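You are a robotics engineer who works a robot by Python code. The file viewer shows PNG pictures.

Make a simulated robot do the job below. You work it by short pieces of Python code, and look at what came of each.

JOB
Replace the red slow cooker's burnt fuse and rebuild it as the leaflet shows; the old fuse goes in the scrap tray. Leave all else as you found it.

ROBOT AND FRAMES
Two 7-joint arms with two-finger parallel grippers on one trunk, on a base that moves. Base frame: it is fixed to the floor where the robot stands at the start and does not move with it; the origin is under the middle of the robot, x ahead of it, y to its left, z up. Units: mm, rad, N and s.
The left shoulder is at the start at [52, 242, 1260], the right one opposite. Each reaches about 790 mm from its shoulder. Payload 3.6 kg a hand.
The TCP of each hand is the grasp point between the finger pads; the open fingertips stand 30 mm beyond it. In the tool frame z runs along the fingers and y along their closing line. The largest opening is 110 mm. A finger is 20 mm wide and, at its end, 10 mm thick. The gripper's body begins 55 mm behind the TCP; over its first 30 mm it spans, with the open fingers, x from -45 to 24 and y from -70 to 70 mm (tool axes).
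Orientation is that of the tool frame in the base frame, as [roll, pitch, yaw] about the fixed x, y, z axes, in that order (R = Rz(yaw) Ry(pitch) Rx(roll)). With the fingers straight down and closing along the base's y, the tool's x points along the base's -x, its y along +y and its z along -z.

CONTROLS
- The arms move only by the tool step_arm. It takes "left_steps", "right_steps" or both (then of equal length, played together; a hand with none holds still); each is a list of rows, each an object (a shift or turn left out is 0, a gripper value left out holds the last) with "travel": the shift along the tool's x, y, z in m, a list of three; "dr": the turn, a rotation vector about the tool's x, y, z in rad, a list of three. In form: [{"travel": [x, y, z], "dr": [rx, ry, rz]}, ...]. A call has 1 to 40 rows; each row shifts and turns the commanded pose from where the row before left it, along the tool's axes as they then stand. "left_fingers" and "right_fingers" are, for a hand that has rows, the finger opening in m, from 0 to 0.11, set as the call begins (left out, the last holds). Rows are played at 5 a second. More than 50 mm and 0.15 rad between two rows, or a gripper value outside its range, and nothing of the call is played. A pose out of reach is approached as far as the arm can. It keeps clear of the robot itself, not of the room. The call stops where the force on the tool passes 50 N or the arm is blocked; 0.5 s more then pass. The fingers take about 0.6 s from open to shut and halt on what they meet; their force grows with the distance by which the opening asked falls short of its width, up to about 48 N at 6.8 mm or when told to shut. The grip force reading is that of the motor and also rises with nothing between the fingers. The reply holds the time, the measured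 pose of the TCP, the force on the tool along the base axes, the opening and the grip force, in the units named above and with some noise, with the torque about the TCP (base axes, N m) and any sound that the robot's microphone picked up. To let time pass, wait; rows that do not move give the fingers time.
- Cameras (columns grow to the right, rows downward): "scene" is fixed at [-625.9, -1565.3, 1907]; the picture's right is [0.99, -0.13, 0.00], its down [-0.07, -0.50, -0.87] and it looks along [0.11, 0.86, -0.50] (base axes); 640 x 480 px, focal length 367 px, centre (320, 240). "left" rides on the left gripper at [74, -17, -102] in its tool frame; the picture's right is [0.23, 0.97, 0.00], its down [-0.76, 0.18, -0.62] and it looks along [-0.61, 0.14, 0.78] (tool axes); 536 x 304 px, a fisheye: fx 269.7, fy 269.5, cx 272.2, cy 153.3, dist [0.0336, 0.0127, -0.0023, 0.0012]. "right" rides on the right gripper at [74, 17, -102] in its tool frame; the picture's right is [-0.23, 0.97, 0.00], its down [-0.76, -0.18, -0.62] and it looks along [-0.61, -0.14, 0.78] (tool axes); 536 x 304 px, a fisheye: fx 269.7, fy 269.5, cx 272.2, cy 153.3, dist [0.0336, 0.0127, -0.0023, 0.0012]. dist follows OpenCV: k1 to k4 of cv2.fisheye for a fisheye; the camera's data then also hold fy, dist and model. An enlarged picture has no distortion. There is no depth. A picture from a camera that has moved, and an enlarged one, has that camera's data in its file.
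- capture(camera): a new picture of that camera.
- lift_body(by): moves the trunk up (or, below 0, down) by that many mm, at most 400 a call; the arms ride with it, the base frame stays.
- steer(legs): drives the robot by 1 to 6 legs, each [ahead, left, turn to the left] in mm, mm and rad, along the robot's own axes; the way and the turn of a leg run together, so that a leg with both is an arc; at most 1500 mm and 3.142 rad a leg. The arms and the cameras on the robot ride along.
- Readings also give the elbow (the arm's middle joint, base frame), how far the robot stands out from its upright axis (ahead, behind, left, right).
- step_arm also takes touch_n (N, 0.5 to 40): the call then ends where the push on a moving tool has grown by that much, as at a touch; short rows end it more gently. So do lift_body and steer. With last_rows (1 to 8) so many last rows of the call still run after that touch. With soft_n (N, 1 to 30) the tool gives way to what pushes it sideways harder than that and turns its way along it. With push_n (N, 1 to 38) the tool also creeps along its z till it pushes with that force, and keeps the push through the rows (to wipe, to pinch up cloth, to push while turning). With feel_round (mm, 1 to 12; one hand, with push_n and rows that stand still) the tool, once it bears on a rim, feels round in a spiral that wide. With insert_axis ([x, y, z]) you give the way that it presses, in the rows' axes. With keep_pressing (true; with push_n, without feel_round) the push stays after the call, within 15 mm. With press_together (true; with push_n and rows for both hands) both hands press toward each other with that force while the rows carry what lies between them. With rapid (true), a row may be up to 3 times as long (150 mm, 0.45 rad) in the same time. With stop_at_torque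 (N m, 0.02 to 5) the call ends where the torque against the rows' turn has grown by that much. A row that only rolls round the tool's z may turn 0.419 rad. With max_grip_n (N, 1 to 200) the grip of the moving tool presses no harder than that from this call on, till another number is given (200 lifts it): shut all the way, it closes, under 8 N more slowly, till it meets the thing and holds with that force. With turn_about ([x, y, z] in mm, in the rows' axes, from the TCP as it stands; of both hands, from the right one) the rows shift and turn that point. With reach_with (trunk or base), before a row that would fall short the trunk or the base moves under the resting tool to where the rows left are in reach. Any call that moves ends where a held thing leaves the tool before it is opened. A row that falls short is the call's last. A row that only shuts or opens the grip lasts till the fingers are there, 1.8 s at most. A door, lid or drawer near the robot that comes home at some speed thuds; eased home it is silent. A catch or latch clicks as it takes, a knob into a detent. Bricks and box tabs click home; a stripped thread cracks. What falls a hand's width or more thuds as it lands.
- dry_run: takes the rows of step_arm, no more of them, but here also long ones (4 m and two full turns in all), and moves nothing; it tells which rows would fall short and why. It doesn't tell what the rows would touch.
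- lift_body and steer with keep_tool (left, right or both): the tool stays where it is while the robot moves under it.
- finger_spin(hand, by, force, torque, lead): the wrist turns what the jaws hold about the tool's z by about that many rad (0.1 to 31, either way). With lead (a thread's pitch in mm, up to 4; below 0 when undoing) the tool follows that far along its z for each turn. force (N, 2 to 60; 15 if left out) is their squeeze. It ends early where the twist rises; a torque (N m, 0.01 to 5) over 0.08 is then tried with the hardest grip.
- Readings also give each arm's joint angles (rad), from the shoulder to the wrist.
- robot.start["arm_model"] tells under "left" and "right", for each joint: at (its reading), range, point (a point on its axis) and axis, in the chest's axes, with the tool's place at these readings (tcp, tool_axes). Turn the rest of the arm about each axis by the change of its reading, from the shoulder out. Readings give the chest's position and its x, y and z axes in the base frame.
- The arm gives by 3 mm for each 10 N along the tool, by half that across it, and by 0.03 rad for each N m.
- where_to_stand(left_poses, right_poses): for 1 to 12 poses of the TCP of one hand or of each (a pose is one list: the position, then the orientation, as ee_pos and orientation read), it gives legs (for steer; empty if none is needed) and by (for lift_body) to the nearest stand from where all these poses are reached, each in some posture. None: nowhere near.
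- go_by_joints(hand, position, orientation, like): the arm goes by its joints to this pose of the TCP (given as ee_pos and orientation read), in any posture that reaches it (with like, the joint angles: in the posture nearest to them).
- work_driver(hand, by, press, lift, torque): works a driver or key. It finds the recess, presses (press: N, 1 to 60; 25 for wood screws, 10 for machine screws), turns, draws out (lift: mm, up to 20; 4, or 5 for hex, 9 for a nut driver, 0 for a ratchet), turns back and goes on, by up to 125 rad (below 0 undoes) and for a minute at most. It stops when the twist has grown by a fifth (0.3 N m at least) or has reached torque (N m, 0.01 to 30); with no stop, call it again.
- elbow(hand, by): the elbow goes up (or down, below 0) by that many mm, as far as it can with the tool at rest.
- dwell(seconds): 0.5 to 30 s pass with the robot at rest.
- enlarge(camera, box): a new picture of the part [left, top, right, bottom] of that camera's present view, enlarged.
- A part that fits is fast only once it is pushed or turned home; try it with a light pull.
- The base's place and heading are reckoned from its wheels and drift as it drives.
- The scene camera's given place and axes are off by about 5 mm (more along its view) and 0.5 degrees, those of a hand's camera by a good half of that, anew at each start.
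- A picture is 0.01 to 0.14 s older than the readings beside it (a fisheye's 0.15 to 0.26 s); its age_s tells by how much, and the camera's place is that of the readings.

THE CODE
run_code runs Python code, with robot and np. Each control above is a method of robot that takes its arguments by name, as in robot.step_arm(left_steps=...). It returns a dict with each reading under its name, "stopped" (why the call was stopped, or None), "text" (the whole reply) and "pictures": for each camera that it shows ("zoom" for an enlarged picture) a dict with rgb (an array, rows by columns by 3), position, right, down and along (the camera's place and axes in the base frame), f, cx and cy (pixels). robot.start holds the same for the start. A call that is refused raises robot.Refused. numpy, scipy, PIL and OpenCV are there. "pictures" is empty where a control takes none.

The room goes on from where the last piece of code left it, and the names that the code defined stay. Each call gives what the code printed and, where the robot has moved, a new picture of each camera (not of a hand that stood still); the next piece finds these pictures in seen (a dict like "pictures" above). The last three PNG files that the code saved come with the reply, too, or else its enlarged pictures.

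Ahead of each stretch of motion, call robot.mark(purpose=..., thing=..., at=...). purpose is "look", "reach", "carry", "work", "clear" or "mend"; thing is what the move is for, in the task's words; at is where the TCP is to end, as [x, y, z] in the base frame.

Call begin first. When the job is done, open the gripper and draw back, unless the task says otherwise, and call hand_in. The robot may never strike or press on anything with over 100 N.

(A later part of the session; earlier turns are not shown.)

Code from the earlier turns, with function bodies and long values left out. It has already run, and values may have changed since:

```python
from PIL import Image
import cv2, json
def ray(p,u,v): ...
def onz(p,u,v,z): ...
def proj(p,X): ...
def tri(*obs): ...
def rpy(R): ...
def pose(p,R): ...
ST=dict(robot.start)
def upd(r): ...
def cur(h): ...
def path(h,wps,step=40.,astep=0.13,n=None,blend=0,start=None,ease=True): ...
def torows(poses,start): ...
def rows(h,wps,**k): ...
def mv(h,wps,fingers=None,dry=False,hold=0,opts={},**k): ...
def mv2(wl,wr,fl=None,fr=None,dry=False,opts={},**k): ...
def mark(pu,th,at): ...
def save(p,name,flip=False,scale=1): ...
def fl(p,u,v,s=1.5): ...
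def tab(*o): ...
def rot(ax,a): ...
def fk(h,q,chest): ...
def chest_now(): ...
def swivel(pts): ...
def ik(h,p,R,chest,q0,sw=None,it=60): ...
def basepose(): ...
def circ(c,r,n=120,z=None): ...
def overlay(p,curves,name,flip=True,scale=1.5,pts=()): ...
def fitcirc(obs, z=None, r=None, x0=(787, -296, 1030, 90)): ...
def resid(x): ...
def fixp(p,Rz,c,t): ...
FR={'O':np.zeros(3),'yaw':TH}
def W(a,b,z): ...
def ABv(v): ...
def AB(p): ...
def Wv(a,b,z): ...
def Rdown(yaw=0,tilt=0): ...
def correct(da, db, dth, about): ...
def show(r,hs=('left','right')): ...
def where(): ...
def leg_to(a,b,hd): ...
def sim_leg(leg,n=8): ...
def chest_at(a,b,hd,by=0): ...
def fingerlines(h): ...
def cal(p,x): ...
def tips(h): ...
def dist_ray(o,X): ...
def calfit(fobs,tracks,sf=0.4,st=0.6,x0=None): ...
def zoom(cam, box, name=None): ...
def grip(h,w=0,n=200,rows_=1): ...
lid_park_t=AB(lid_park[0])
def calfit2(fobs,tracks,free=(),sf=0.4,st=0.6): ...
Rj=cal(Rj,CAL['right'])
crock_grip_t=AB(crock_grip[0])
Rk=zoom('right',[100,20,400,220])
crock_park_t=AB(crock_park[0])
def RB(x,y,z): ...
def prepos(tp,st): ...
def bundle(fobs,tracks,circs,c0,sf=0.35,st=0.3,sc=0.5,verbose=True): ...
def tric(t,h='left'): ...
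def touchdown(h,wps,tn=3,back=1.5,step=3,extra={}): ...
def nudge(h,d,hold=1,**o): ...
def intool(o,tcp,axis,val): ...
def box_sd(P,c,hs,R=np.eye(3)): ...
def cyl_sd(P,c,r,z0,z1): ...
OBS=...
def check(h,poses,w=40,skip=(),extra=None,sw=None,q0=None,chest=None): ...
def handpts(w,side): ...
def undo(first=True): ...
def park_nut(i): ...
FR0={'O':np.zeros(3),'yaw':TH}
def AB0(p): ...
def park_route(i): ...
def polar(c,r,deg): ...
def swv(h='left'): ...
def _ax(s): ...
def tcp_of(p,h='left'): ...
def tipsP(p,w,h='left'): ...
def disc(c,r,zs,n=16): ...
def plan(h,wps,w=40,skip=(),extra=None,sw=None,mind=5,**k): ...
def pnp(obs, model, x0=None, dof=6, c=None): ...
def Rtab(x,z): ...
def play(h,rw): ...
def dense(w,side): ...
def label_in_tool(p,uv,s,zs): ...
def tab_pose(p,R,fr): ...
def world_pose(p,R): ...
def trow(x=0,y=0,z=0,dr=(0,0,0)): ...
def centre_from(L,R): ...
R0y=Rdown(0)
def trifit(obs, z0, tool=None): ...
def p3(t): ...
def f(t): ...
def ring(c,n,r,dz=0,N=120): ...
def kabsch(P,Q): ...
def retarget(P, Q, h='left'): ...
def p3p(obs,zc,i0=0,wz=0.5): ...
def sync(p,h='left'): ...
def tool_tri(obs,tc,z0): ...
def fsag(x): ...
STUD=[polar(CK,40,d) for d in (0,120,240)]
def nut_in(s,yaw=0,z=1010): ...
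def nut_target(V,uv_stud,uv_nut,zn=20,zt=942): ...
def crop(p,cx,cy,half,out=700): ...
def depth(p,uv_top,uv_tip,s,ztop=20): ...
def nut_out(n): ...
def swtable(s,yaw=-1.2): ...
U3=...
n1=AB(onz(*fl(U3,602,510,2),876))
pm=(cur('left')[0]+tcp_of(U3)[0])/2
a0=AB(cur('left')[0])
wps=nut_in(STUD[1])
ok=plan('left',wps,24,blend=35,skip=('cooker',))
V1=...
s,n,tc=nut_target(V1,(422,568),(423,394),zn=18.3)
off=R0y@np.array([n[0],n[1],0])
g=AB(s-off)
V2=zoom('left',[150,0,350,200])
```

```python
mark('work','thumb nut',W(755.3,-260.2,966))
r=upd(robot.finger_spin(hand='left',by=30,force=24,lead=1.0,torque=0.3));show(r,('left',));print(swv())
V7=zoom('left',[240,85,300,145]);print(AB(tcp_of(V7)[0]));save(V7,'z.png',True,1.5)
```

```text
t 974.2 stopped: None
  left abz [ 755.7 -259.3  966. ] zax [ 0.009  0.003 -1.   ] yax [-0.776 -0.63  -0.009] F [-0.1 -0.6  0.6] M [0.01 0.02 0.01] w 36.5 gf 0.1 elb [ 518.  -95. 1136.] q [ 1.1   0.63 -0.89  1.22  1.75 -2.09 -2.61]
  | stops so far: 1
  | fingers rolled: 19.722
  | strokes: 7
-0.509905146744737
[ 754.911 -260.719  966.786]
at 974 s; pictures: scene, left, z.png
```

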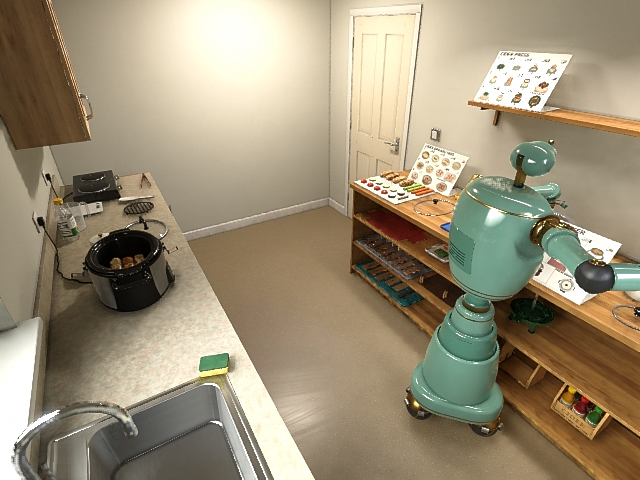

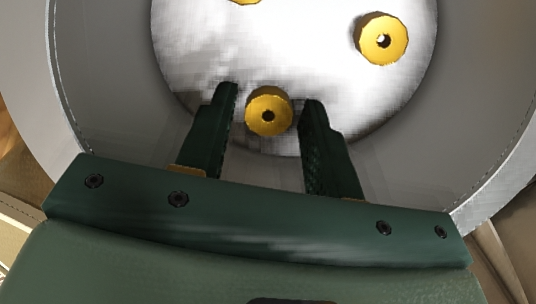

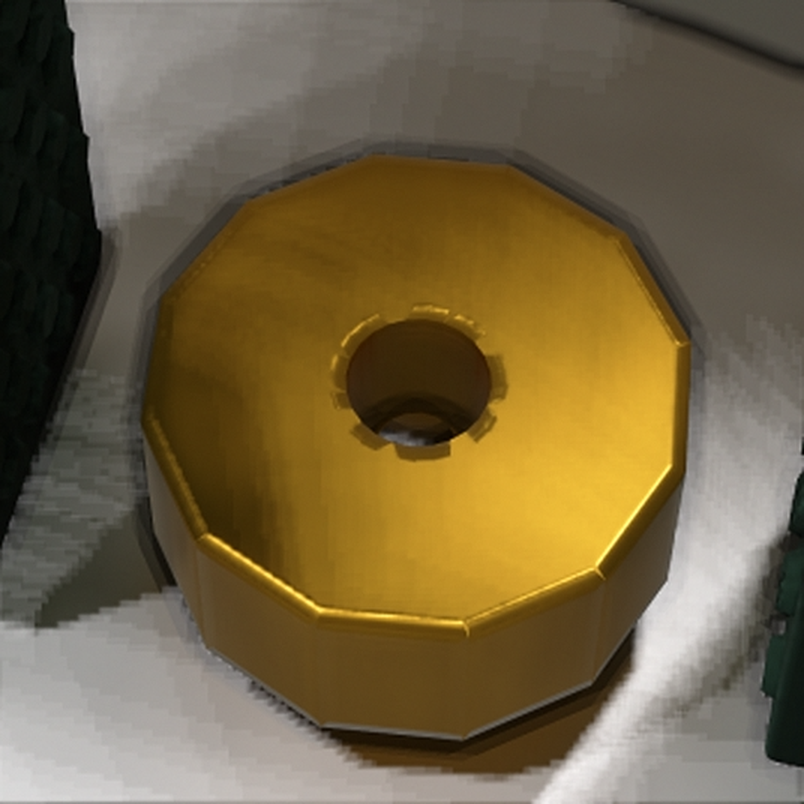

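```python
r=upd(robot.finger_spin(hand='left',by=12,force=24,lead=1.0,torque=0.3));show(r,('left',));print(swv())
V7=zoom('left',[240,85,300,145]);print(AB(tcp_of(V7)[0]));save(V7,'z.png',True,1.5)
```

```text
t 1006.7 stopped: the twist at the wrist rose to the torque asked for
  left abz [ 755.8 -259.2  965.6] zax [ 0.002 -0.    -1.   ] yax [ 0.048 -0.999  0.001] F [-0.4 -0.1  0.2] M [ 0.02  0.02 -0.01] w 37.4 gf 0.0 elb [ 520.  -93. 1143.] q [ 1.13  0.64 -0.94  1.21  1.77 -2.06 -1.69]
  | stops so far: 1
  | fingers rolled: 5.655
  | strokes: 4
  | stopped: the twist at the wrist rose to the torque asked for
-0.4708879687598552
[ 754.559 -260.433  966.417]
at 1007 s; pictures: scene, left, z.png
```

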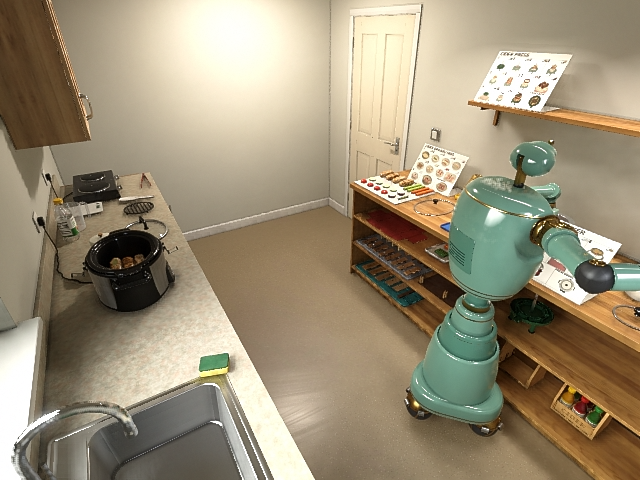

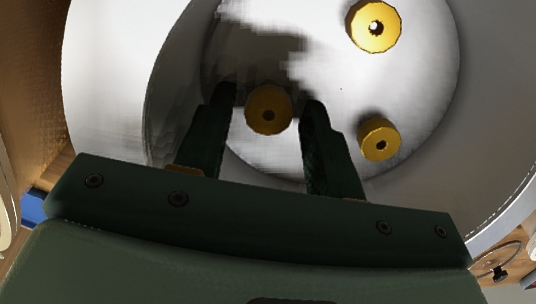

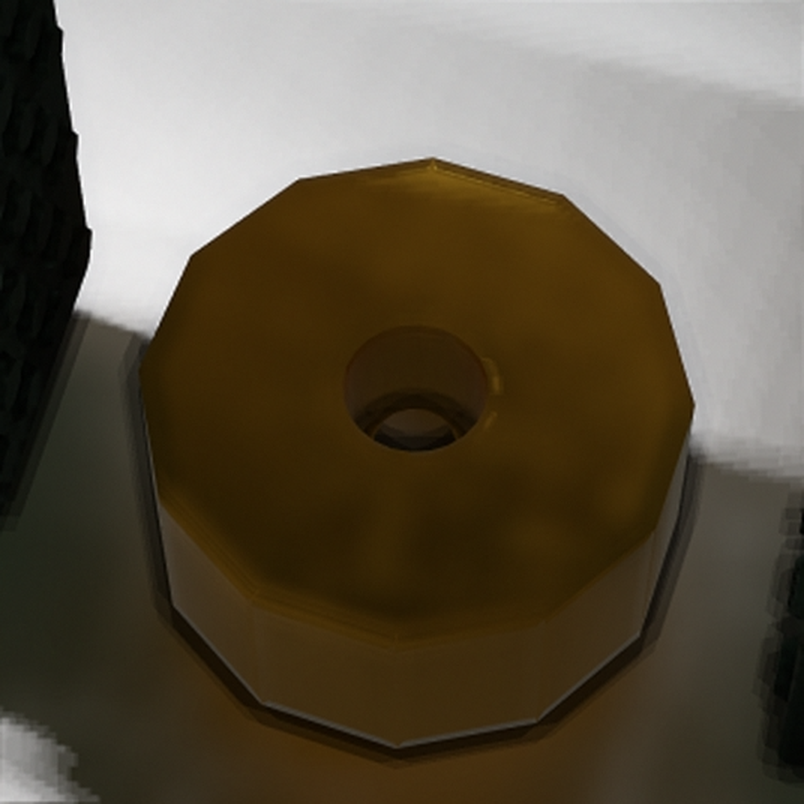

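```python
print(AB(cur('right')[0]),ST['right_joint angles'],AB(ST['right_elbow']),swv('right'))
print(crock_park_t,crock_grip_t,lid_park_t)
def sweep(h,p,R,sws,keys=('leaflet','cooker'),q=None,ch=None):
    q=np.array(ST[h+'_joint angles'] if q is None else q);ch=chest_now() if ch is None else ch
    for sw in sws:
        q,e,pts=ik(h,p,R,ch,q,sw,it=100);Rt=rot([0,0,1],-FR['yaw']);A=(np.vstack([np.linspace(pts[1],pts[3],12),np.linspace(pts[3],pts[5],12)])-FR['O'])@Rt.T
        print('  ',sw,'err',np.round(e,1),'elb',AB(pts[3]).round(),'wr',AB(pts[5]).round(),q.round(2),{k:round(OBS[k](A).min()-52) for k in keys})
for nm,p,R in(('crock park',W(703.5,-899,946),Rdown(-np.pi)),('crock seat',W(776,-389,1029.5),Rdown(-np.pi)),('lid park',W(501,-860.5,923),Rdown(-2.3)),('lid seat',W(775.4,-295,1083),Rdown(-1.2))):
    print(nm);sweep('right',p,R,(0.6,0.3,0,-0.3,-0.6))
wps=[(W(520,-960,1100),Rdown(-np.pi)),(W(703.5,-899,1020),Rdown(-np.pi)),(W(703.5,-899,946),Rdown(-np.pi)),(W(703.5,-899,1150),Rdown(-np.pi)),(W(745,-600,1150),Rdown(-np.pi)),(W(776,-389,1150),Rdown(-np.pi)),(W(776,-389,1029),Rdown(-np.pi))]
print(plan('right',wps,45,skip=('cooker','stack'),step=48))
```

```text
[ 139.981 -989.289 1126.8  ] [1.407, 2.147, -1.253, 2.079, -2.035, 1.941, -1.134] [-120.887 -860.746 1308.2  ] 3.085646359259359
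[ 703.485 -898.591  946.4  ] [ 776.984 -391.568 1029.5  ] [ 500.756 -860.366  923.7  ]
crock park
   0.6 err 166.6 elb [ 398. -701. 1214.] wr [ 678. -778. 1220.] [-1.54  3.22  0.38  0.01 -0.64  1.41 -1.02] {'leaflet': 43, 'cooker': 447}
   0.3 err 164.5 elb [ 396. -700. 1200.] wr [ 678. -765. 1193.] [-1.59  3.24  0.14  0.02 -0.44  1.47 -1.06] {'leaflet': 21, 'cooker': 422}
   0 err 166.3 elb [ 400. -704. 1235.] wr [ 675. -756. 1158.] [-1.47  3.24  0.11  0.38 -0.34  1.32 -1.01] {'leaflet': 15, 'cooker': 394}
   -0.3 err 165.4 elb [ 397. -701. 1203.] wr [ 670. -757. 1127.] [-1.57  3.26 -0.08  0.28 -0.24  1.47 -1.08] {'leaflet': -8, 'cooker': 380}
   -0.6 err 181.6 elb [ 394. -695. 1186.] wr [ 646. -779. 1071.] [-1.65  3.33 -0.67  0.41  0.24  1.61 -1.21] {'leaflet': -9, 'cooker': 377}
crock seat
   0.6 err 153.1 elb [ 364. -482. 1234.] wr [ 620. -349. 1259.] [-1.48  3.96  0.26  0.01 -0.59  1.51 -0.22] {'leaflet': 68, 'cooker': 284}
   0.3 err 217.2 elb [ 353. -462. 1256.] wr [ 593. -306. 1296.] [-1.36  4.04  0.28  0.04 -0.51  1.54 -0.32] {'leaflet': 104, 'cooker': 325}
   0 err 209.8 elb [ 356. -467. 1267.] wr [ 599. -311. 1294.] [-1.31  4.01  0.28  0.12 -0.44  1.47 -0.3 ] {'leaflet': 104, 'cooker': 321}
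   -0.3 err 195.7 elb [ 356. -467. 1262.] wr [ 597. -312. 1218.] [-1.33  4.04  0.04  0.35 -0.23  1.41 -0.27] {'leaflet': 40, 'cooker': 252}
   -0.6 err 224.4 elb [ 351. -465. 1219.] wr [ 594. -331. 1135.] [-1.57  4.1  -0.59  0.38  0.08  1.57 -0.4 ] {'leaflet': -35, 'cooker': 184}
lid park
   0.6 err 0.0 elb [ 408. -642. 1278.] wr [ 501. -860. 1113.] [-1.36  3.52 -0.87  1.47  1.05  1.1  -2.43] {'leaflet': 74, 'cooker': 486}
   0.3 err 0.0 elb [ 406. -615. 1233.] wr [ 501. -860. 1113.] [-1.54  3.62 -1.17  1.47  1.2   1.35 -2.53] {'leaflet': 62, 'cooker': 453}
   0 err 0.0 elb [ 396. -600. 1182.] wr [ 501. -860. 1113.] [-1.75  3.66 -1.51  1.47  1.31  1.61 -2.61] {'leaflet': 52, 'cooker': 421}
   -0.3 err 0.0 elb [ 378. -599. 1132.] wr [ 501. -860. 1113.] [-1.97  3.64 -1.84  1.47  1.4   1.88 -2.66] {'leaflet': 48, 'cooker': 405}
   -0.6 err 0.0 elb [ 354. -613. 1086.] wr [ 501. -860. 1113.] [-2.17  3.56 -2.16  1.46  1.48  2.14 -2.7 ] {'leaflet': 49, 'cooker': 409}
lid seat
   0.6 err 264.8 elb [ 323. -431. 1312.] wr [ 538. -256. 1393.] [-1.04  4.11  0.84  0.06 -0.77  1.54 -2.16] {'leaflet': 199, 'cooker': 437}
   0.3 err 269.5 elb [ 320. -426. 1304.] wr [ 529. -237. 1371.] [-1.05  4.15  0.6   0.1  -0.55  1.55 -2.18] {'leaflet': 184, 'cooker': 422}
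   0 err 251.5 elb [ 325. -431. 1300.] wr [ 538. -244. 1358.] [-1.08  4.13  0.53  0.12 -0.49  1.51 -2.16] {'leaflet': 171, 'cooker': 406}
   -0.3 err 233.1 elb [ 330. -434. 1286.] wr [ 546. -247. 1333.] [-1.16  4.14  0.35  0.11 -0.4   1.51 -2.14] {'leaflet': 147, 'cooker': 380}
   -0.6 err 214.0 elb [ 334. -438. 1271.] wr [ 554. -251. 1292.] [-1.24  4.16  0.03  0.16 -0.17  1.51 -2.12] {'leaflet': 108, 'cooker': 339}
clear: {'leaflet/arm': (42, 32)} of 33 sw 3.09 qend [-1.56  3.66 -0.17 -0.06 -0.4   1.58  0.16]
33 right hand would fall short: row 12, 13, 14, 19, 28, 29, 30 (row 12: the arm is stretched; short by 36.0 mm and 0.0 rad; no clear posture reaches the last pose from here; it does with the base 141.0 mm ahead and 141.0 to the left; with reach_with the robot looks for a place from which the rows are in reach)
False
at 1007 s; pictures: scene
```

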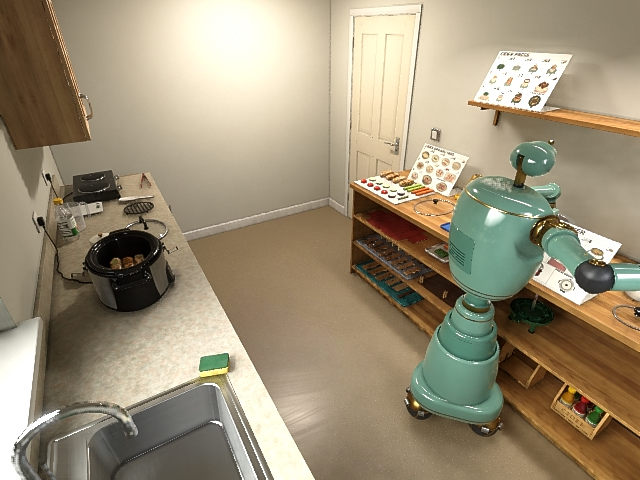

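```python
a0=AB(cur('left')[0]);restL=RB(230,520,1150);print(AB(restL))
wps=[(W(a0[0],a0[1],1075),Rdown(-3.09)),(W(660,-160,1140),Rdown(-2.6)),(restL,Rdown(-1.9))]
ok=plan('left',wps,37,blend=40,skip=('cooker',));print(ok)
leg=leg_to(107,-349,0.416);print(leg)
keep=(ST['left_ee_pos'],);ST['left_ee_pos']=list(restL);sim_leg(leg);ST['left_ee_pos']=keep[0]
```

```text
[ 498.141   30.603 1150.   ]
clear: {} of 14 sw -0.47 qend [-0.8   1.17  1.39  2.14  3.1  -3.07  0.11]
14 every row is in reach
True
[-9.673077792293453, 45.412249969341026, 0.7301625842702743]
[ 119. -393.] -0.31 gap 56 L [ 498.   31. 1150.] Le [ 520.  -93. 1143.] R [ 140. -989. 1127.] Re [-121. -861. 1308.]
[ 119. -386.] -0.21 gap 69 L [ 452.   74. 1150.] Le [ 487.  -47. 1143.] R [ 202. -977. 1127.] Re [ -71. -877. 1308.]
[ 119. -380.] -0.11 gap 85 L [ 402.  113. 1150.] Le [ 449.   -4. 1143.] R [ 263. -959. 1127.] Re [ -19. -887. 1308.]
[ 118. -373.] -0.0 gap 102 L [ 348.  147. 1150.] Le [ 407.   35. 1143.] R [ 322. -934. 1127.] Re [  34. -892. 1308.]
[ 116. -367.] 0.1 gap 88 L [ 291.  174. 1150.] Le [ 361.   70. 1143.] R [ 377. -903. 1127.] Re [  87. -892. 1308.]
[ 114. -360.] 0.21 gap 75 L [ 232.  196. 1150.] Le [ 312.   99. 1143.] R [ 429. -867. 1127.] Re [ 139. -886. 1308.]
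[ 111. -355.] 0.31 gap 64 L [ 170.  211. 1150.] Le [ 260.  123. 1143.] R [ 477. -825. 1127.] Re [ 190. -874. 1308.]
[ 107. -349.] 0.42 gap 56 L [ 107.  220. 1150.] Le [ 206.  142. 1143.] R [ 521. -779. 1127.] Re [ 241. -857. 1308.]
at 1007 s; pictures: scene
```

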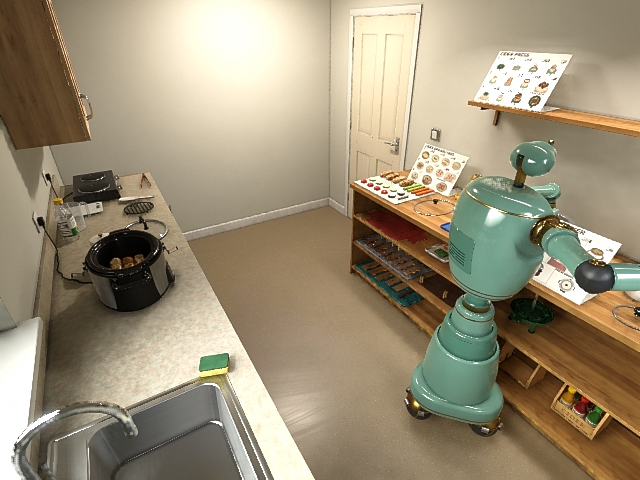

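```python
mark('clear','thumb nut',restL)
r=mv('left',wps,blend=40)
assert not r['stopped']
FR_L2=dict(O=FR['O'].copy(),yaw=FR['yaw'])
leg=leg_to(107,-349,0.416);leg[2]*=1.035
mark('reach','crock',W(703.5,-899,946))
r=upd(robot.steer(legs=[leg]));show(r);where()
bp=AB(basepose()[0]);correct(0,0,-0.04*leg[2],bp[:2]);where()
Rq=zoom('right',[0,0,536,304]);save(Rq,'z.png',True,2)
```

```text
t 1010.0 stopped: None
  left abz [ 498.3   31.3 1151.6] zax [ 0.002  0.003 -1.   ] yax [ 0.945 -0.328  0.001] F [ 0.2  0.7 -0.1] M [0.   0.03 0.  ] w 37.4 gf 0.1 elb [ 232.  133. 1290.] q [ 1.48  2.02 -1.17  2.14  2.51 -2.14 -0.7 ]
  | left joints allow a turn about the tool's z of: [2.793, -4.538]
  | stops so far: 1
t 1012.9 stopped: None
  left abz [  80.9  217.8 1150.5] zax [-0.001  0.002 -1.   ] yax [ 0.906  0.424 -0.001] F [ 0.5  0.3 -0.5] M [0.01 0.02 0.05] w 37.4 gf 0.0 elb [-181.  105. 1292.] q [ 1.48  2.02 -1.17  2.14  2.51 -2.14 -0.7 ]
  right abz [ 538.9 -761.7 1127. ] zax [ 0.005  0.    -1.   ] yax [ 0.797 -0.604  0.004] F [-0.1  0.3  0.5] M [ 0.01 -0.    0.01] w 50.1 gf 0.1 elb [ 259. -851. 1302.] q [ 1.41  2.15 -1.25  2.08 -2.03  1.95 -1.14]
  | stops so far: 1
base [ 111.8 -347.9] hd 0.461 chest [ 139. -335. 1261.] pitch [0.058, 0.0684]
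base [ 111.8 -347.9] hd 0.431 chest [ 139. -336. 1261.] pitch [0.058, 0.0684]
at 1013 s; pictures: scene, right, left, z.png
```

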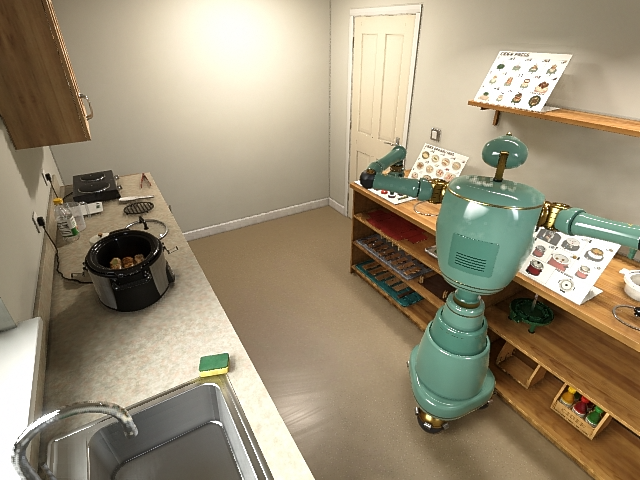

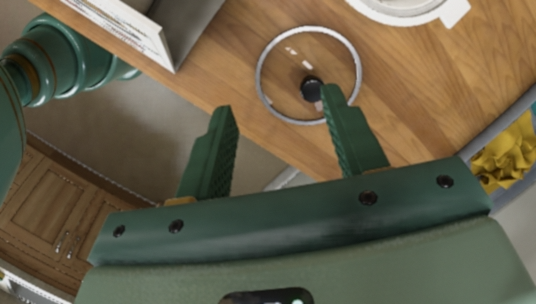

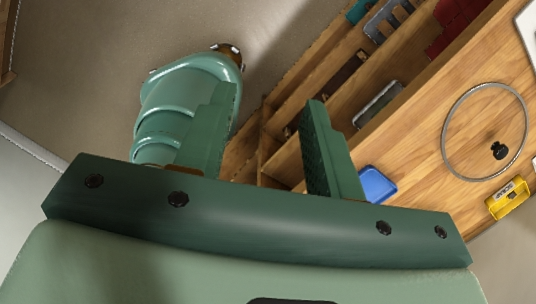

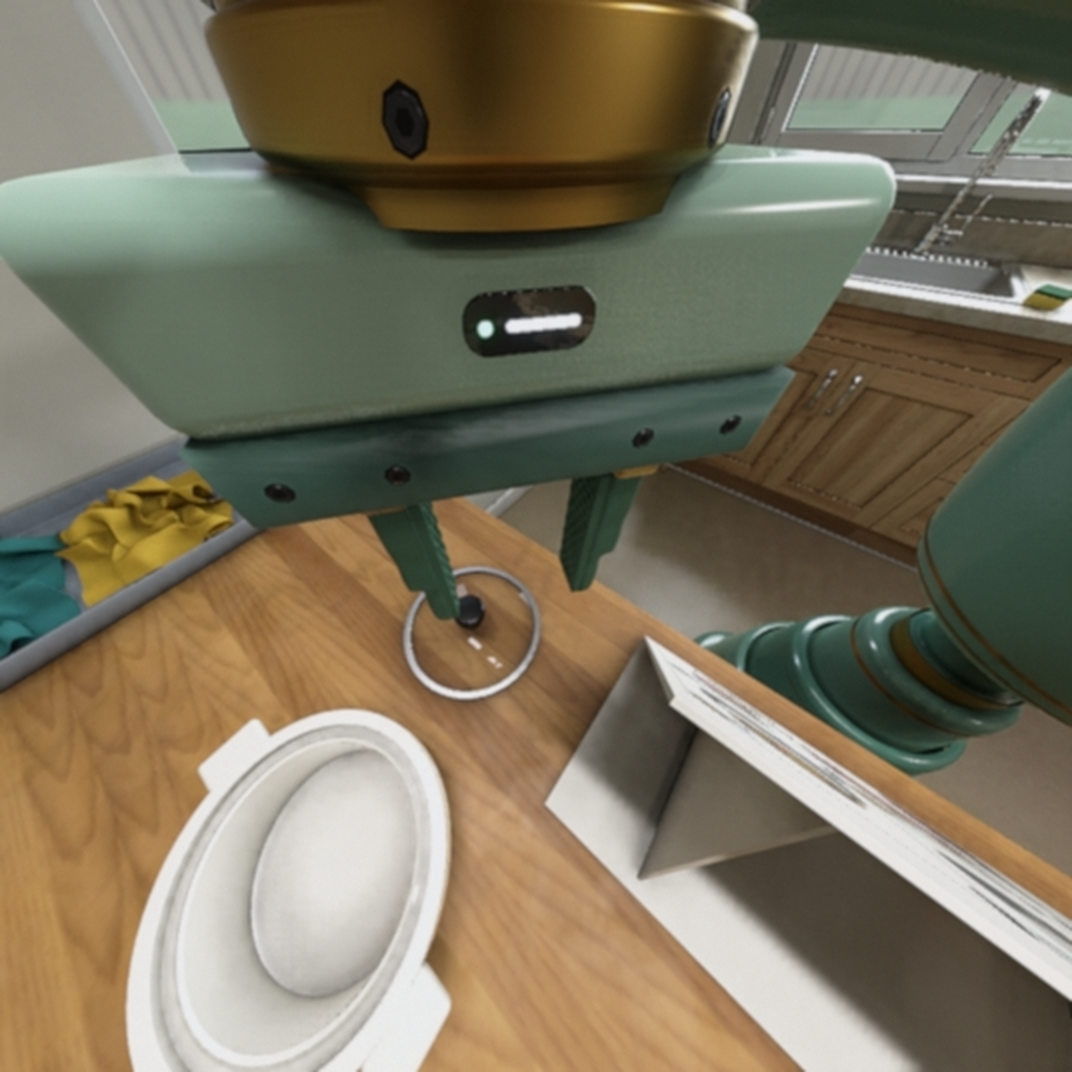

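```python
Rq1=zoom('right',[235,5,385,155]);save(Rq1,'a.png',True,2)
Rq2=zoom('right',[300,0,500,100]);save(Rq2,'b.png',True,2)
ims=[]
for n in ['Ra','Rb','Rd','Re','Rf','Rg','Rh','Rfi','Ri','Rj','Rk','Rl']:
    p=globals()[n];im=np.array(Image.fromarray(p['rgb']).rotate(180).resize((400,400)));cv2.putText(im,n,(5,25),0,0.9,(255,255,0),2);ims.append(im)
Image.fromarray(np.vstack([np.hstack(ims[i:i+4]) for i in(0,4,8)])).save('z.png')
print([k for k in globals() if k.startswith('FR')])
```

```text
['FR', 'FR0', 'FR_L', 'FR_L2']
at 1013 s; pictures: a.png, b.png, z.png
```

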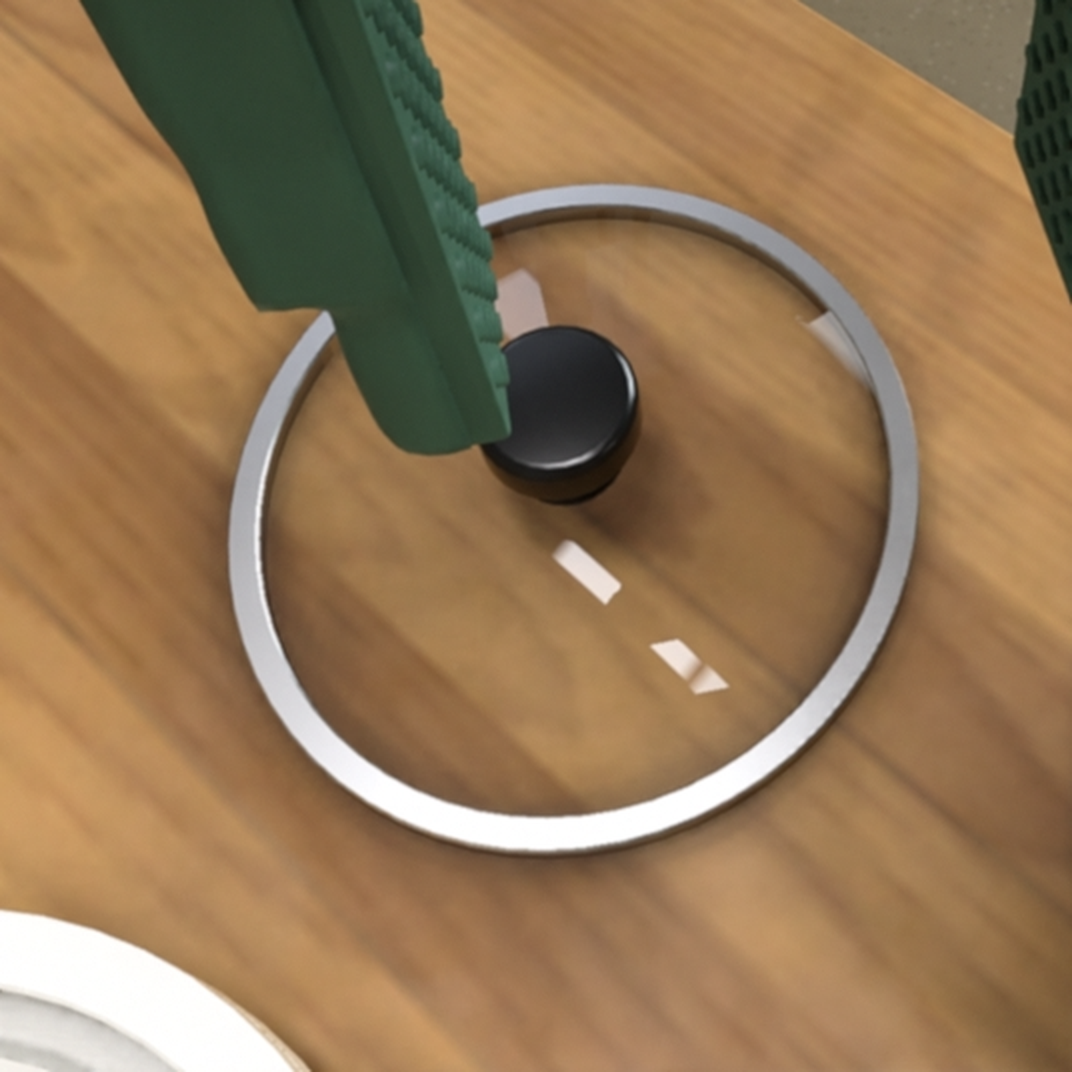

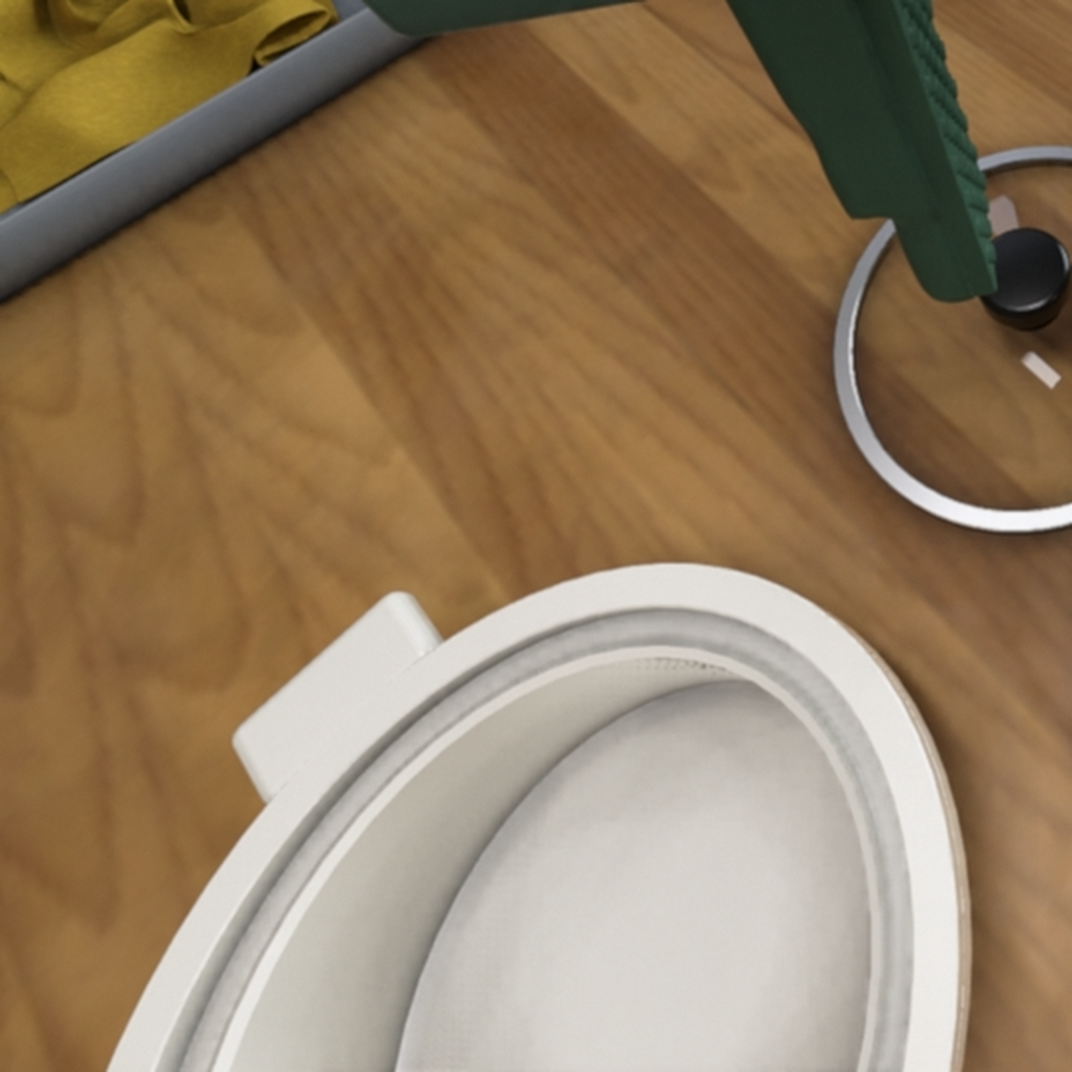

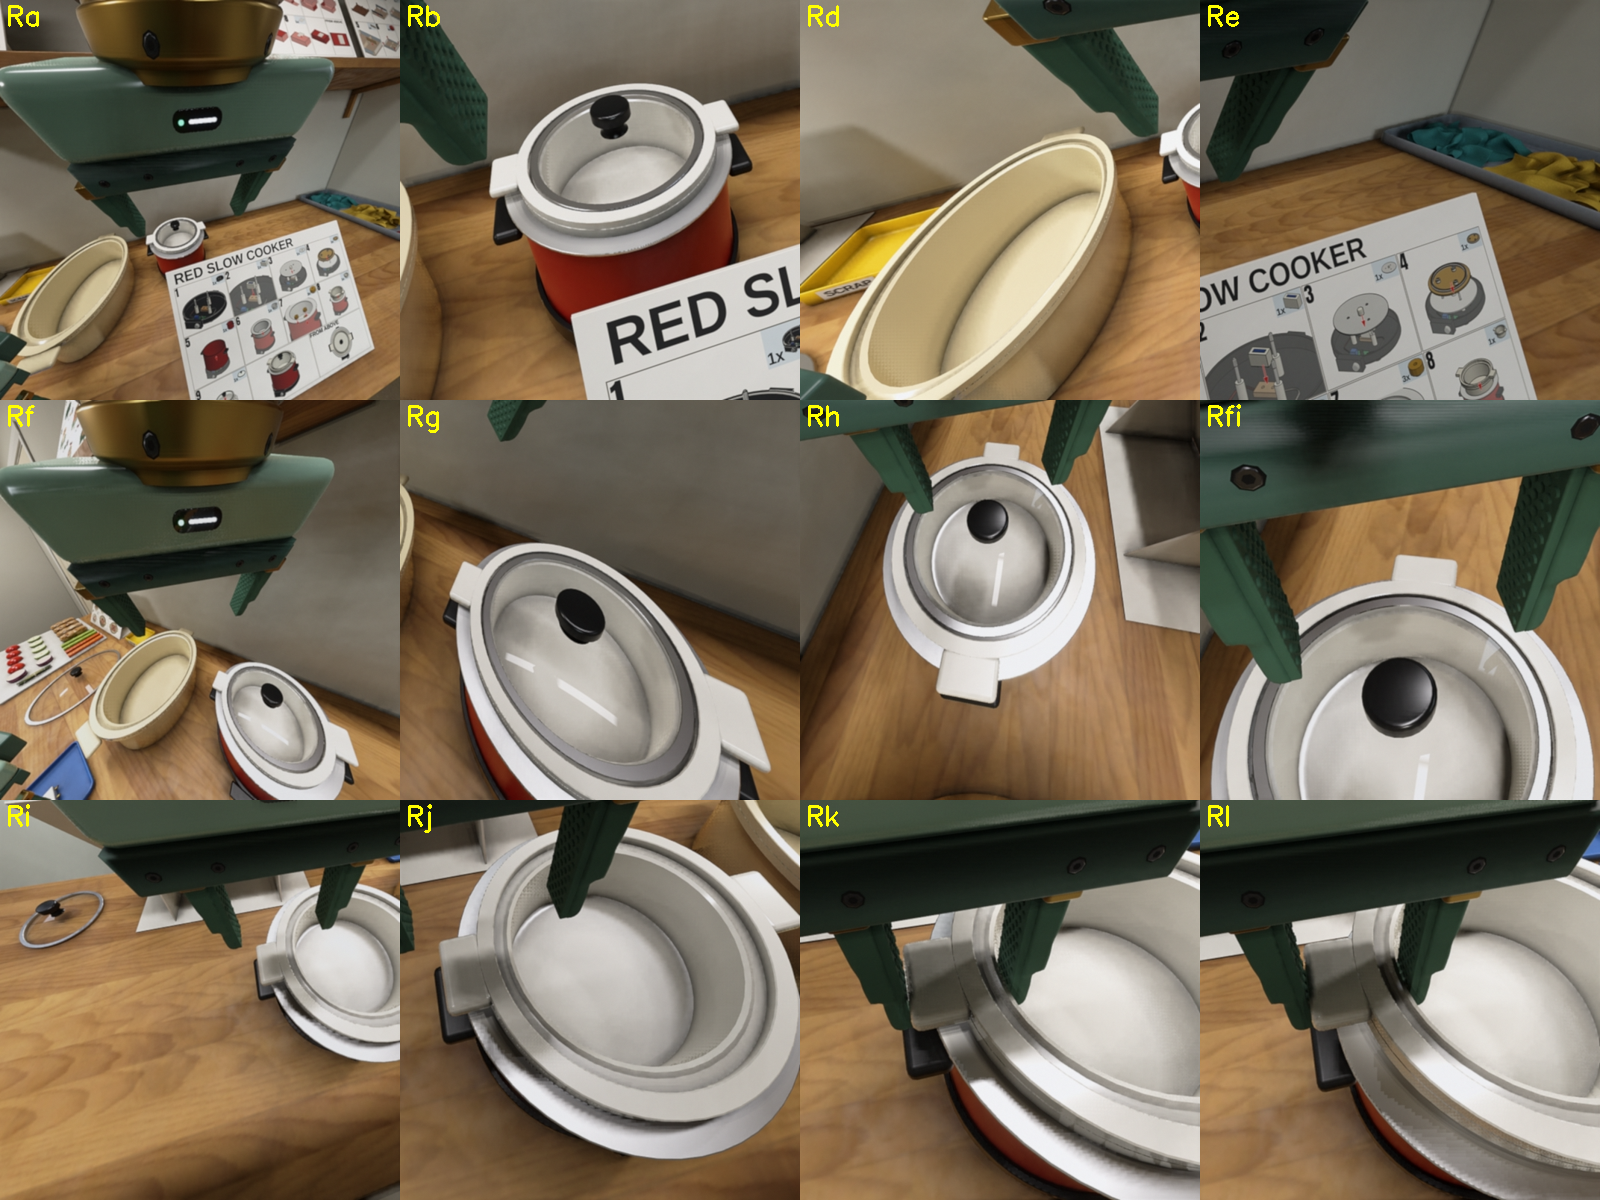

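```python
lp=[(480,207),(600,184),(720,205),(830,275),(900,380),(918,490),(893,620),(700,813),(550,850),(400,813),(290,722),(232,580),(247,440),(325,313)]
print('lid',fitcirc([fl(Rq1,u,v,2) for u,v in lp],z=868,x0=(500,-860,868,80)))
print('knob',AB(onz(*fl(Rq1,558,396,2),915)))
cp=[(110,1068),(200,895),(270,800),(440,642),(560,582),(670,563),(780,585),(870,655),(930,760),(958,900),(955,1060)]
for z in(940,945,950,955):
    print('crock',fitcirc([fl(Rq2,u,v,2) for u,v in cp]+[fl(Rq,u,v,2) for u,v in((127,1000),(135,930))],z=z,x0=(704,-805,z,95)),[AB(onz(*fl(Rq2,u,v,2),z)).round(1)[:2] for u,v in((234,742),(398,593))],AB(onz(*fl(Rq,449,1003,2),z)).round(1)[:2])
print('leaflet flap corner',AB(onz(*fl(Rq,546,803,2),863)),'front corner',AB(onz(*fl(Rq,645,637,2),863)),'top corner',AB(onz(*fl(Rq,672,706,2),1130)))
print('edge',[AB(onz(*fl(Rq1,u,v,2),862)).round(1) for u,v in((800,0),(1013,135))],[AB(onz(*fl(Rq,u,v,2),862)).round(1) for u,v in((470,502),(690,637),(900,765),(1070,880))])
```

```text
lid (array([ 499.9, -861.2,  868. ,   78.7]), 0.31)
knob [ 500.777 -858.897  915.   ]
crock (array([ 702.7, -808.6,  940. ,   91.1]), 0.52) [array([ 722.6, -916.9]), array([ 681.4, -917.4])] [ 681.1 -698.4]
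crock (array([ 700.7, -807.1,  945. ,   89.6]), 0.51) [array([ 720.2, -913.7]), array([ 679.7, -914.2])] [ 679.5 -698.9]
crock (array([ 698.7, -805.7,  950. ,   88.1]), 0.5) [array([ 717.9, -910.4]), array([ 678.1, -910.9])] [ 677.9 -699.3]
crock (array([ 696.7, -804.3,  955. ,   86.5]), 0.49) [array([ 715.6, -907.2]), array([ 676.5, -907.7])] [ 676.2 -699.8]
leaflet flap corner [ 579.467 -699.767  863.   ] front corner [ 387.69  -694.538  863.   ] top corner [ 542.533 -701.515 1130.   ]
edge [array([ 354.7, -910.5,  862. ]), array([ 355.9, -836. ,  862. ])] [array([  355.4, -1002.2,   862. ]), array([ 355.1, -653.3,  862. ]), array([ 354.1, -455.6,  862. ]), array([ 362.6, -346. ,  862. ])]
at 1013 s; pictures: none, as the robot has not moved
```

```python
for n in('Rj','Rk','Rl'):
    p=globals()[n];t,R=tcp_of(p,'right');print(n,t.round(1),R[:,2].round(3),p.get('w'),tab_pose(t,R,FR0)[0].round(1))
save(Rj,'a.png',True,2);save(Rk,'b.png',True,2)
```

```text
Rj [ 860.2  -30.5 1105.6] [ 0.004 -0.006 -1.   ] None [ 782.5 -358.5 1105.6]
Rk [ 863.8  -33.5 1030.1] [-0.004  0.009 -1.   ] 45.3 [ 784.7 -362.7 1030.1]
Rl [ 866.5  -33.1 1058.8] [-0.003  0.002 -1.   ] 44.7 [ 787.3 -363.3 1058.8]
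at 1013 s; pictures: a.png, b.png
```

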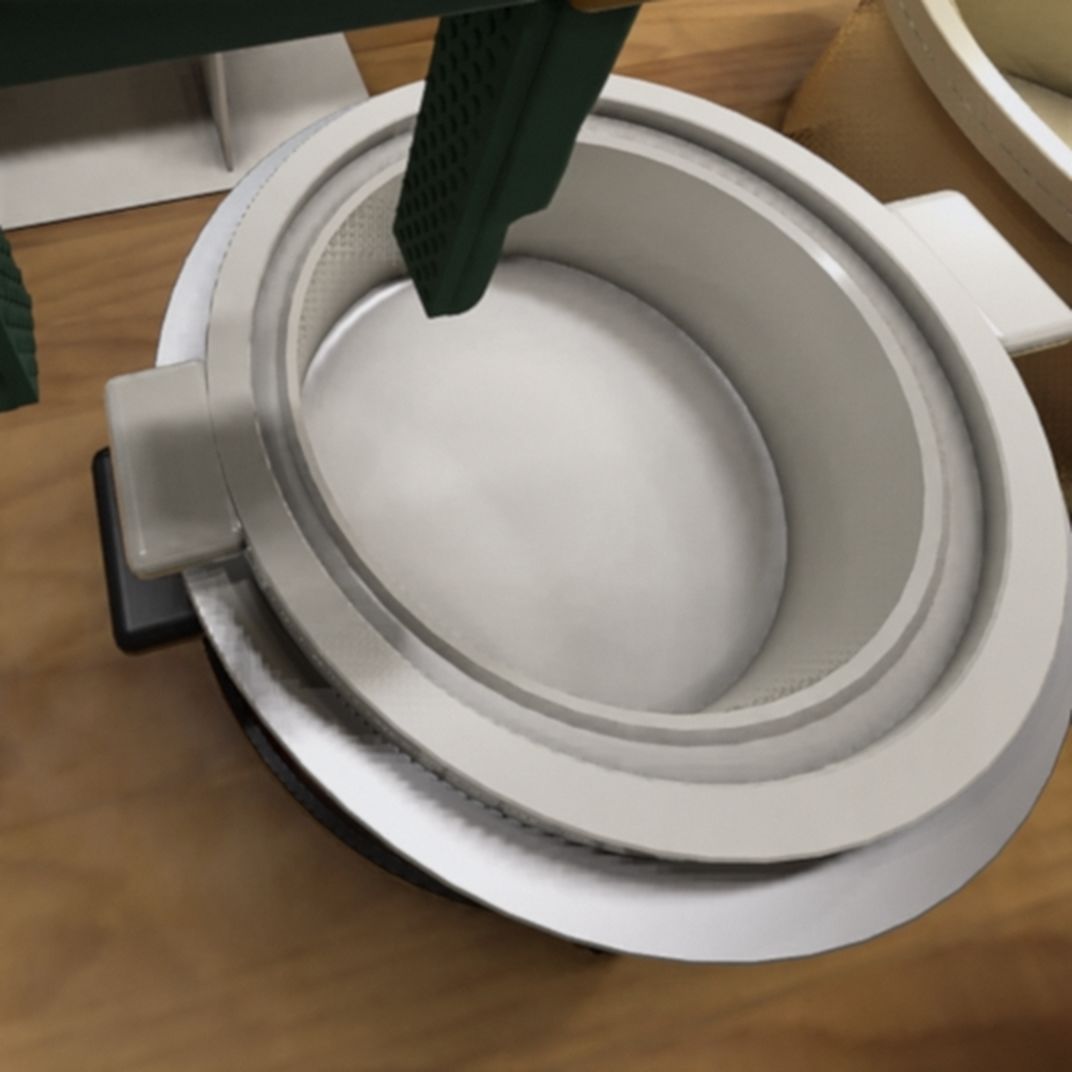

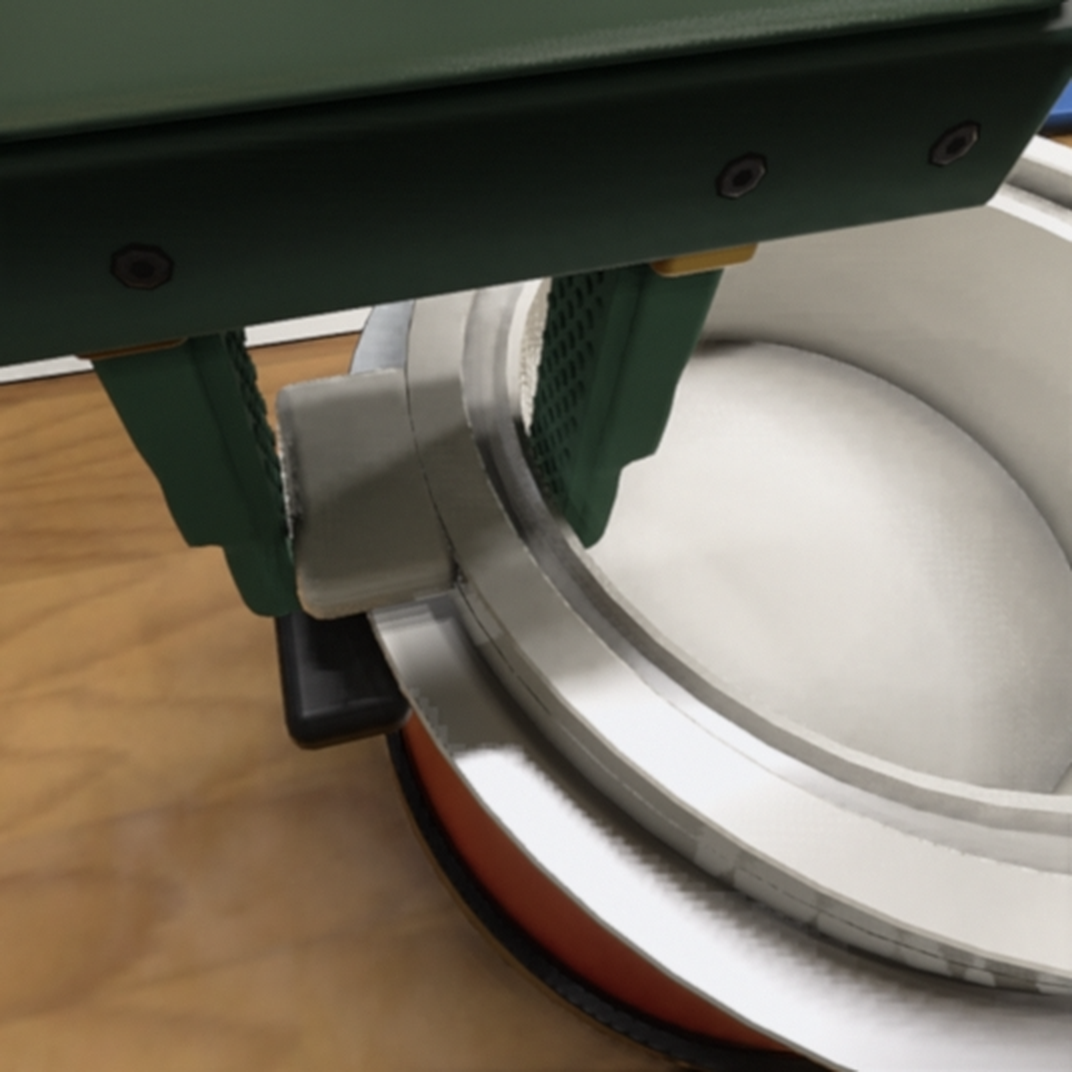

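```python
tk=tcp_of(Rk,'right')
for a,b in(((111,382),(284,390)),((133,565),(305,590)),((242,542),(458,572))):
    X,e=tri(fl(Rj,*a,2),fl(Rk,*b,2));print(X.round(1),e,'tool',(tk[1].T@(X-tk[0])).round(1))
rp=[(208,330),(225,240),(290,150),(370,98),(640,80),(780,132),(890,207),(1030,390),(1068,560),(1040,690),(950,805),(830,856),(700,860),(560,820),(420,735),(300,620),(235,500)]
for z in(1020,1025,1030):
    c,e=fitcirc([fl(Rj,u,v,2) for u,v in rp],z=z,x0=(*AB(tk[0]+tk[1]@np.array([0,-94,0]))[:2],z,95));print(z,c,e,'tool',(tk[1].T@(W(*c[:3])-tk[0])).round(1))
```

```text
[ 862.8  -57.9 1035.6] [0.3, 0.3] tool [-11.3  21.6  -5.6]
[ 899.4  -41.4 1043.5] [0.2, 0.2] tool [ 28.9  22.1 -13.6]
[ 890.3  -23.1 1038.8] [0.1, 0.1] tool [28.5  1.8 -8.7]
1020 [ 774.9 -297.1 1020.    96.7] 0.59 tool [  1.  -94.6  11.1]
1025 [ 776.8 -299.8 1025.    94.2] 0.58 tool [  2.9 -91.9   6. ]
1030 [ 778.7 -302.5 1030.    91.7] 0.56 tool [  4.8 -89.3   1. ]
at 1013 s; pictures: none, as the robot has not moved
```

```python
print('crock',fitcirc([fl(Rq2,u,v,2) for u,v in cp]+[fl(Rq,u,v,2) for u,v in((127,1000),(135,930))],r=96,x0=(704,-805,925,96)))
Rpi=Rdown(-np.pi+1e-3)
wps=[(W(690,-900,1090),Rdown(-2.9)),(W(708.5,-907,985),Rpi)]
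print(swv('right'))
ok=plan('right',wps,66,skip=('stack',),blend=50);print(ok)
q0=np.array(ST['right_joint angles'])
for nm,p,R in(('crock park',W(708.5,-907,933),Rpi),('crock seat',W(775.4,-389,1030),Rpi)):
    print(nm);sweep('right',p,R,(np.pi+0.6,np.pi+0.3,np.pi,np.pi-0.3,np.pi-0.6))
```

```text
crock (array([ 709. , -813. ,  924.2,   96. ]), 0.54)
3.087409532528898
clear: {'leaflet/hand': (52, 0)} of 9 sw 3.09 qend [ 0.86  1.41 -0.88  0.72 -2.09  1.7  -0.82]
9 every row is in reach
True
crock park
   3.741592653589793 err 0.0 elb [ 458. -766. 1157.] wr [ 708. -907. 1123.] [ 3.73  2.01 -3.15  0.57 -2.78  1.83 -1.01] {'leaflet': 54, 'cooker': 471}
   3.441592653589793 err 0.0 elb [ 456. -774. 1172.] wr [ 708. -907. 1123.] [ 3.76  1.93 -3.48  0.57 -2.45  1.72 -0.92] {'leaflet': 64, 'cooker': 480}
   3.141592653589793 err 0.0 elb [ 457. -779. 1188.] wr [ 708. -907. 1123.] [ 3.9   1.86 -3.89  0.57 -2.12  1.61 -0.85] {'leaflet': 71, 'cooker': 486}
   2.8415926535897933 err 0.0 elb [ 462. -779. 1205.] wr [ 708. -907. 1123.] [ 4.17  1.81 -4.44  0.57 -1.79  1.5  -0.81] {'leaflet': 75, 'cooker': 489}
   2.541592653589793 err 0.0 elb [ 469. -776. 1219.] wr [ 708. -907. 1123.] [ 4.5   1.82 -5.06  0.57 -1.45  1.4  -0.81] {'leaflet': 76, 'cooker': 490}
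crock seat
   3.741592653589793 err 0.0 elb [ 556. -570. 1164.] wr [ 775. -389. 1220.] [ 1.24  0.56 -0.84  1.1  -2.96  2.29 -0.06] {'leaflet': -20, 'cooker': 226}
   3.441592653589793 err 0.0 elb [ 564. -585. 1200.] wr [ 775. -389. 1220.] [ 1.4   0.64 -1.19  1.1  -2.56  2.06  0.15] {'leaflet': 16, 'cooker': 227}
   3.141592653589793 err 0.0 elb [ 568. -590. 1239.] wr [ 775. -389. 1220.] [ 1.58  0.67 -1.56  1.1  -2.19  1.83  0.3 ] {'leaflet': 55, 'cooker': 227}
   2.8415926535897933 err 0.0 elb [ 569. -584. 1277.] wr [ 775. -389. 1220.] [ 1.77  0.64 -1.93  1.1  -1.84  1.61  0.38] {'leaflet': 92, 'cooker': 227}
   2.541592653589793 err 0.0 elb [ 567. -567. 1313.] wr [ 775. -389. 1220.] [ 1.92  0.56 -2.28  1.1  -1.49  1.42  0.39] {'leaflet': 117, 'cooker': 227}
at 1013 s; pictures: scene
```

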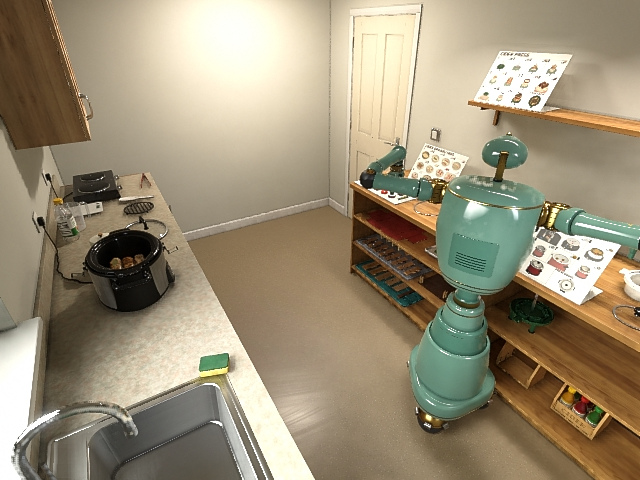

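```python
mark('reach','crock',W(708.5,-907,933))
r=mv('right',wps,fingers=66,blend=50,hold=2);print(swv('right'))
C1=zoom('right',[60,0,360,300]);print(AB(tcp_of(C1,'right')[0]))
cc=(709,-813)
tabr=np.array([W(cc[0]+x,cc[1]-116,924) for x in np.linspace(-21,21,12)])
overlay(C1,[circ((*cc,924),96),circ((*cc,920),71),tabr],'o.png',scale=2)
```

```text
t 1015.3 stopped: None
  right abz [ 706.9 -908.   986.6] zax [ 0.003  0.001 -1.   ] yax [ 0.006 -1.    -0.001] F [-0.4 -0.4  0.7] M [ 0.03  0.02 -0.01] w 66.0 gf 0.1 elb [ 446. -796. 1231.] q [ 1.13  1.44 -1.27  0.73 -1.93  1.63 -0.79]
  | right joints allow a turn about the tool's z of: [3.665, -2.094]
  | stops so far: 1
2.9501042930444252
[ 706.744 -907.825  986.113]
at 1015 s; pictures: scene, right, o.png
```

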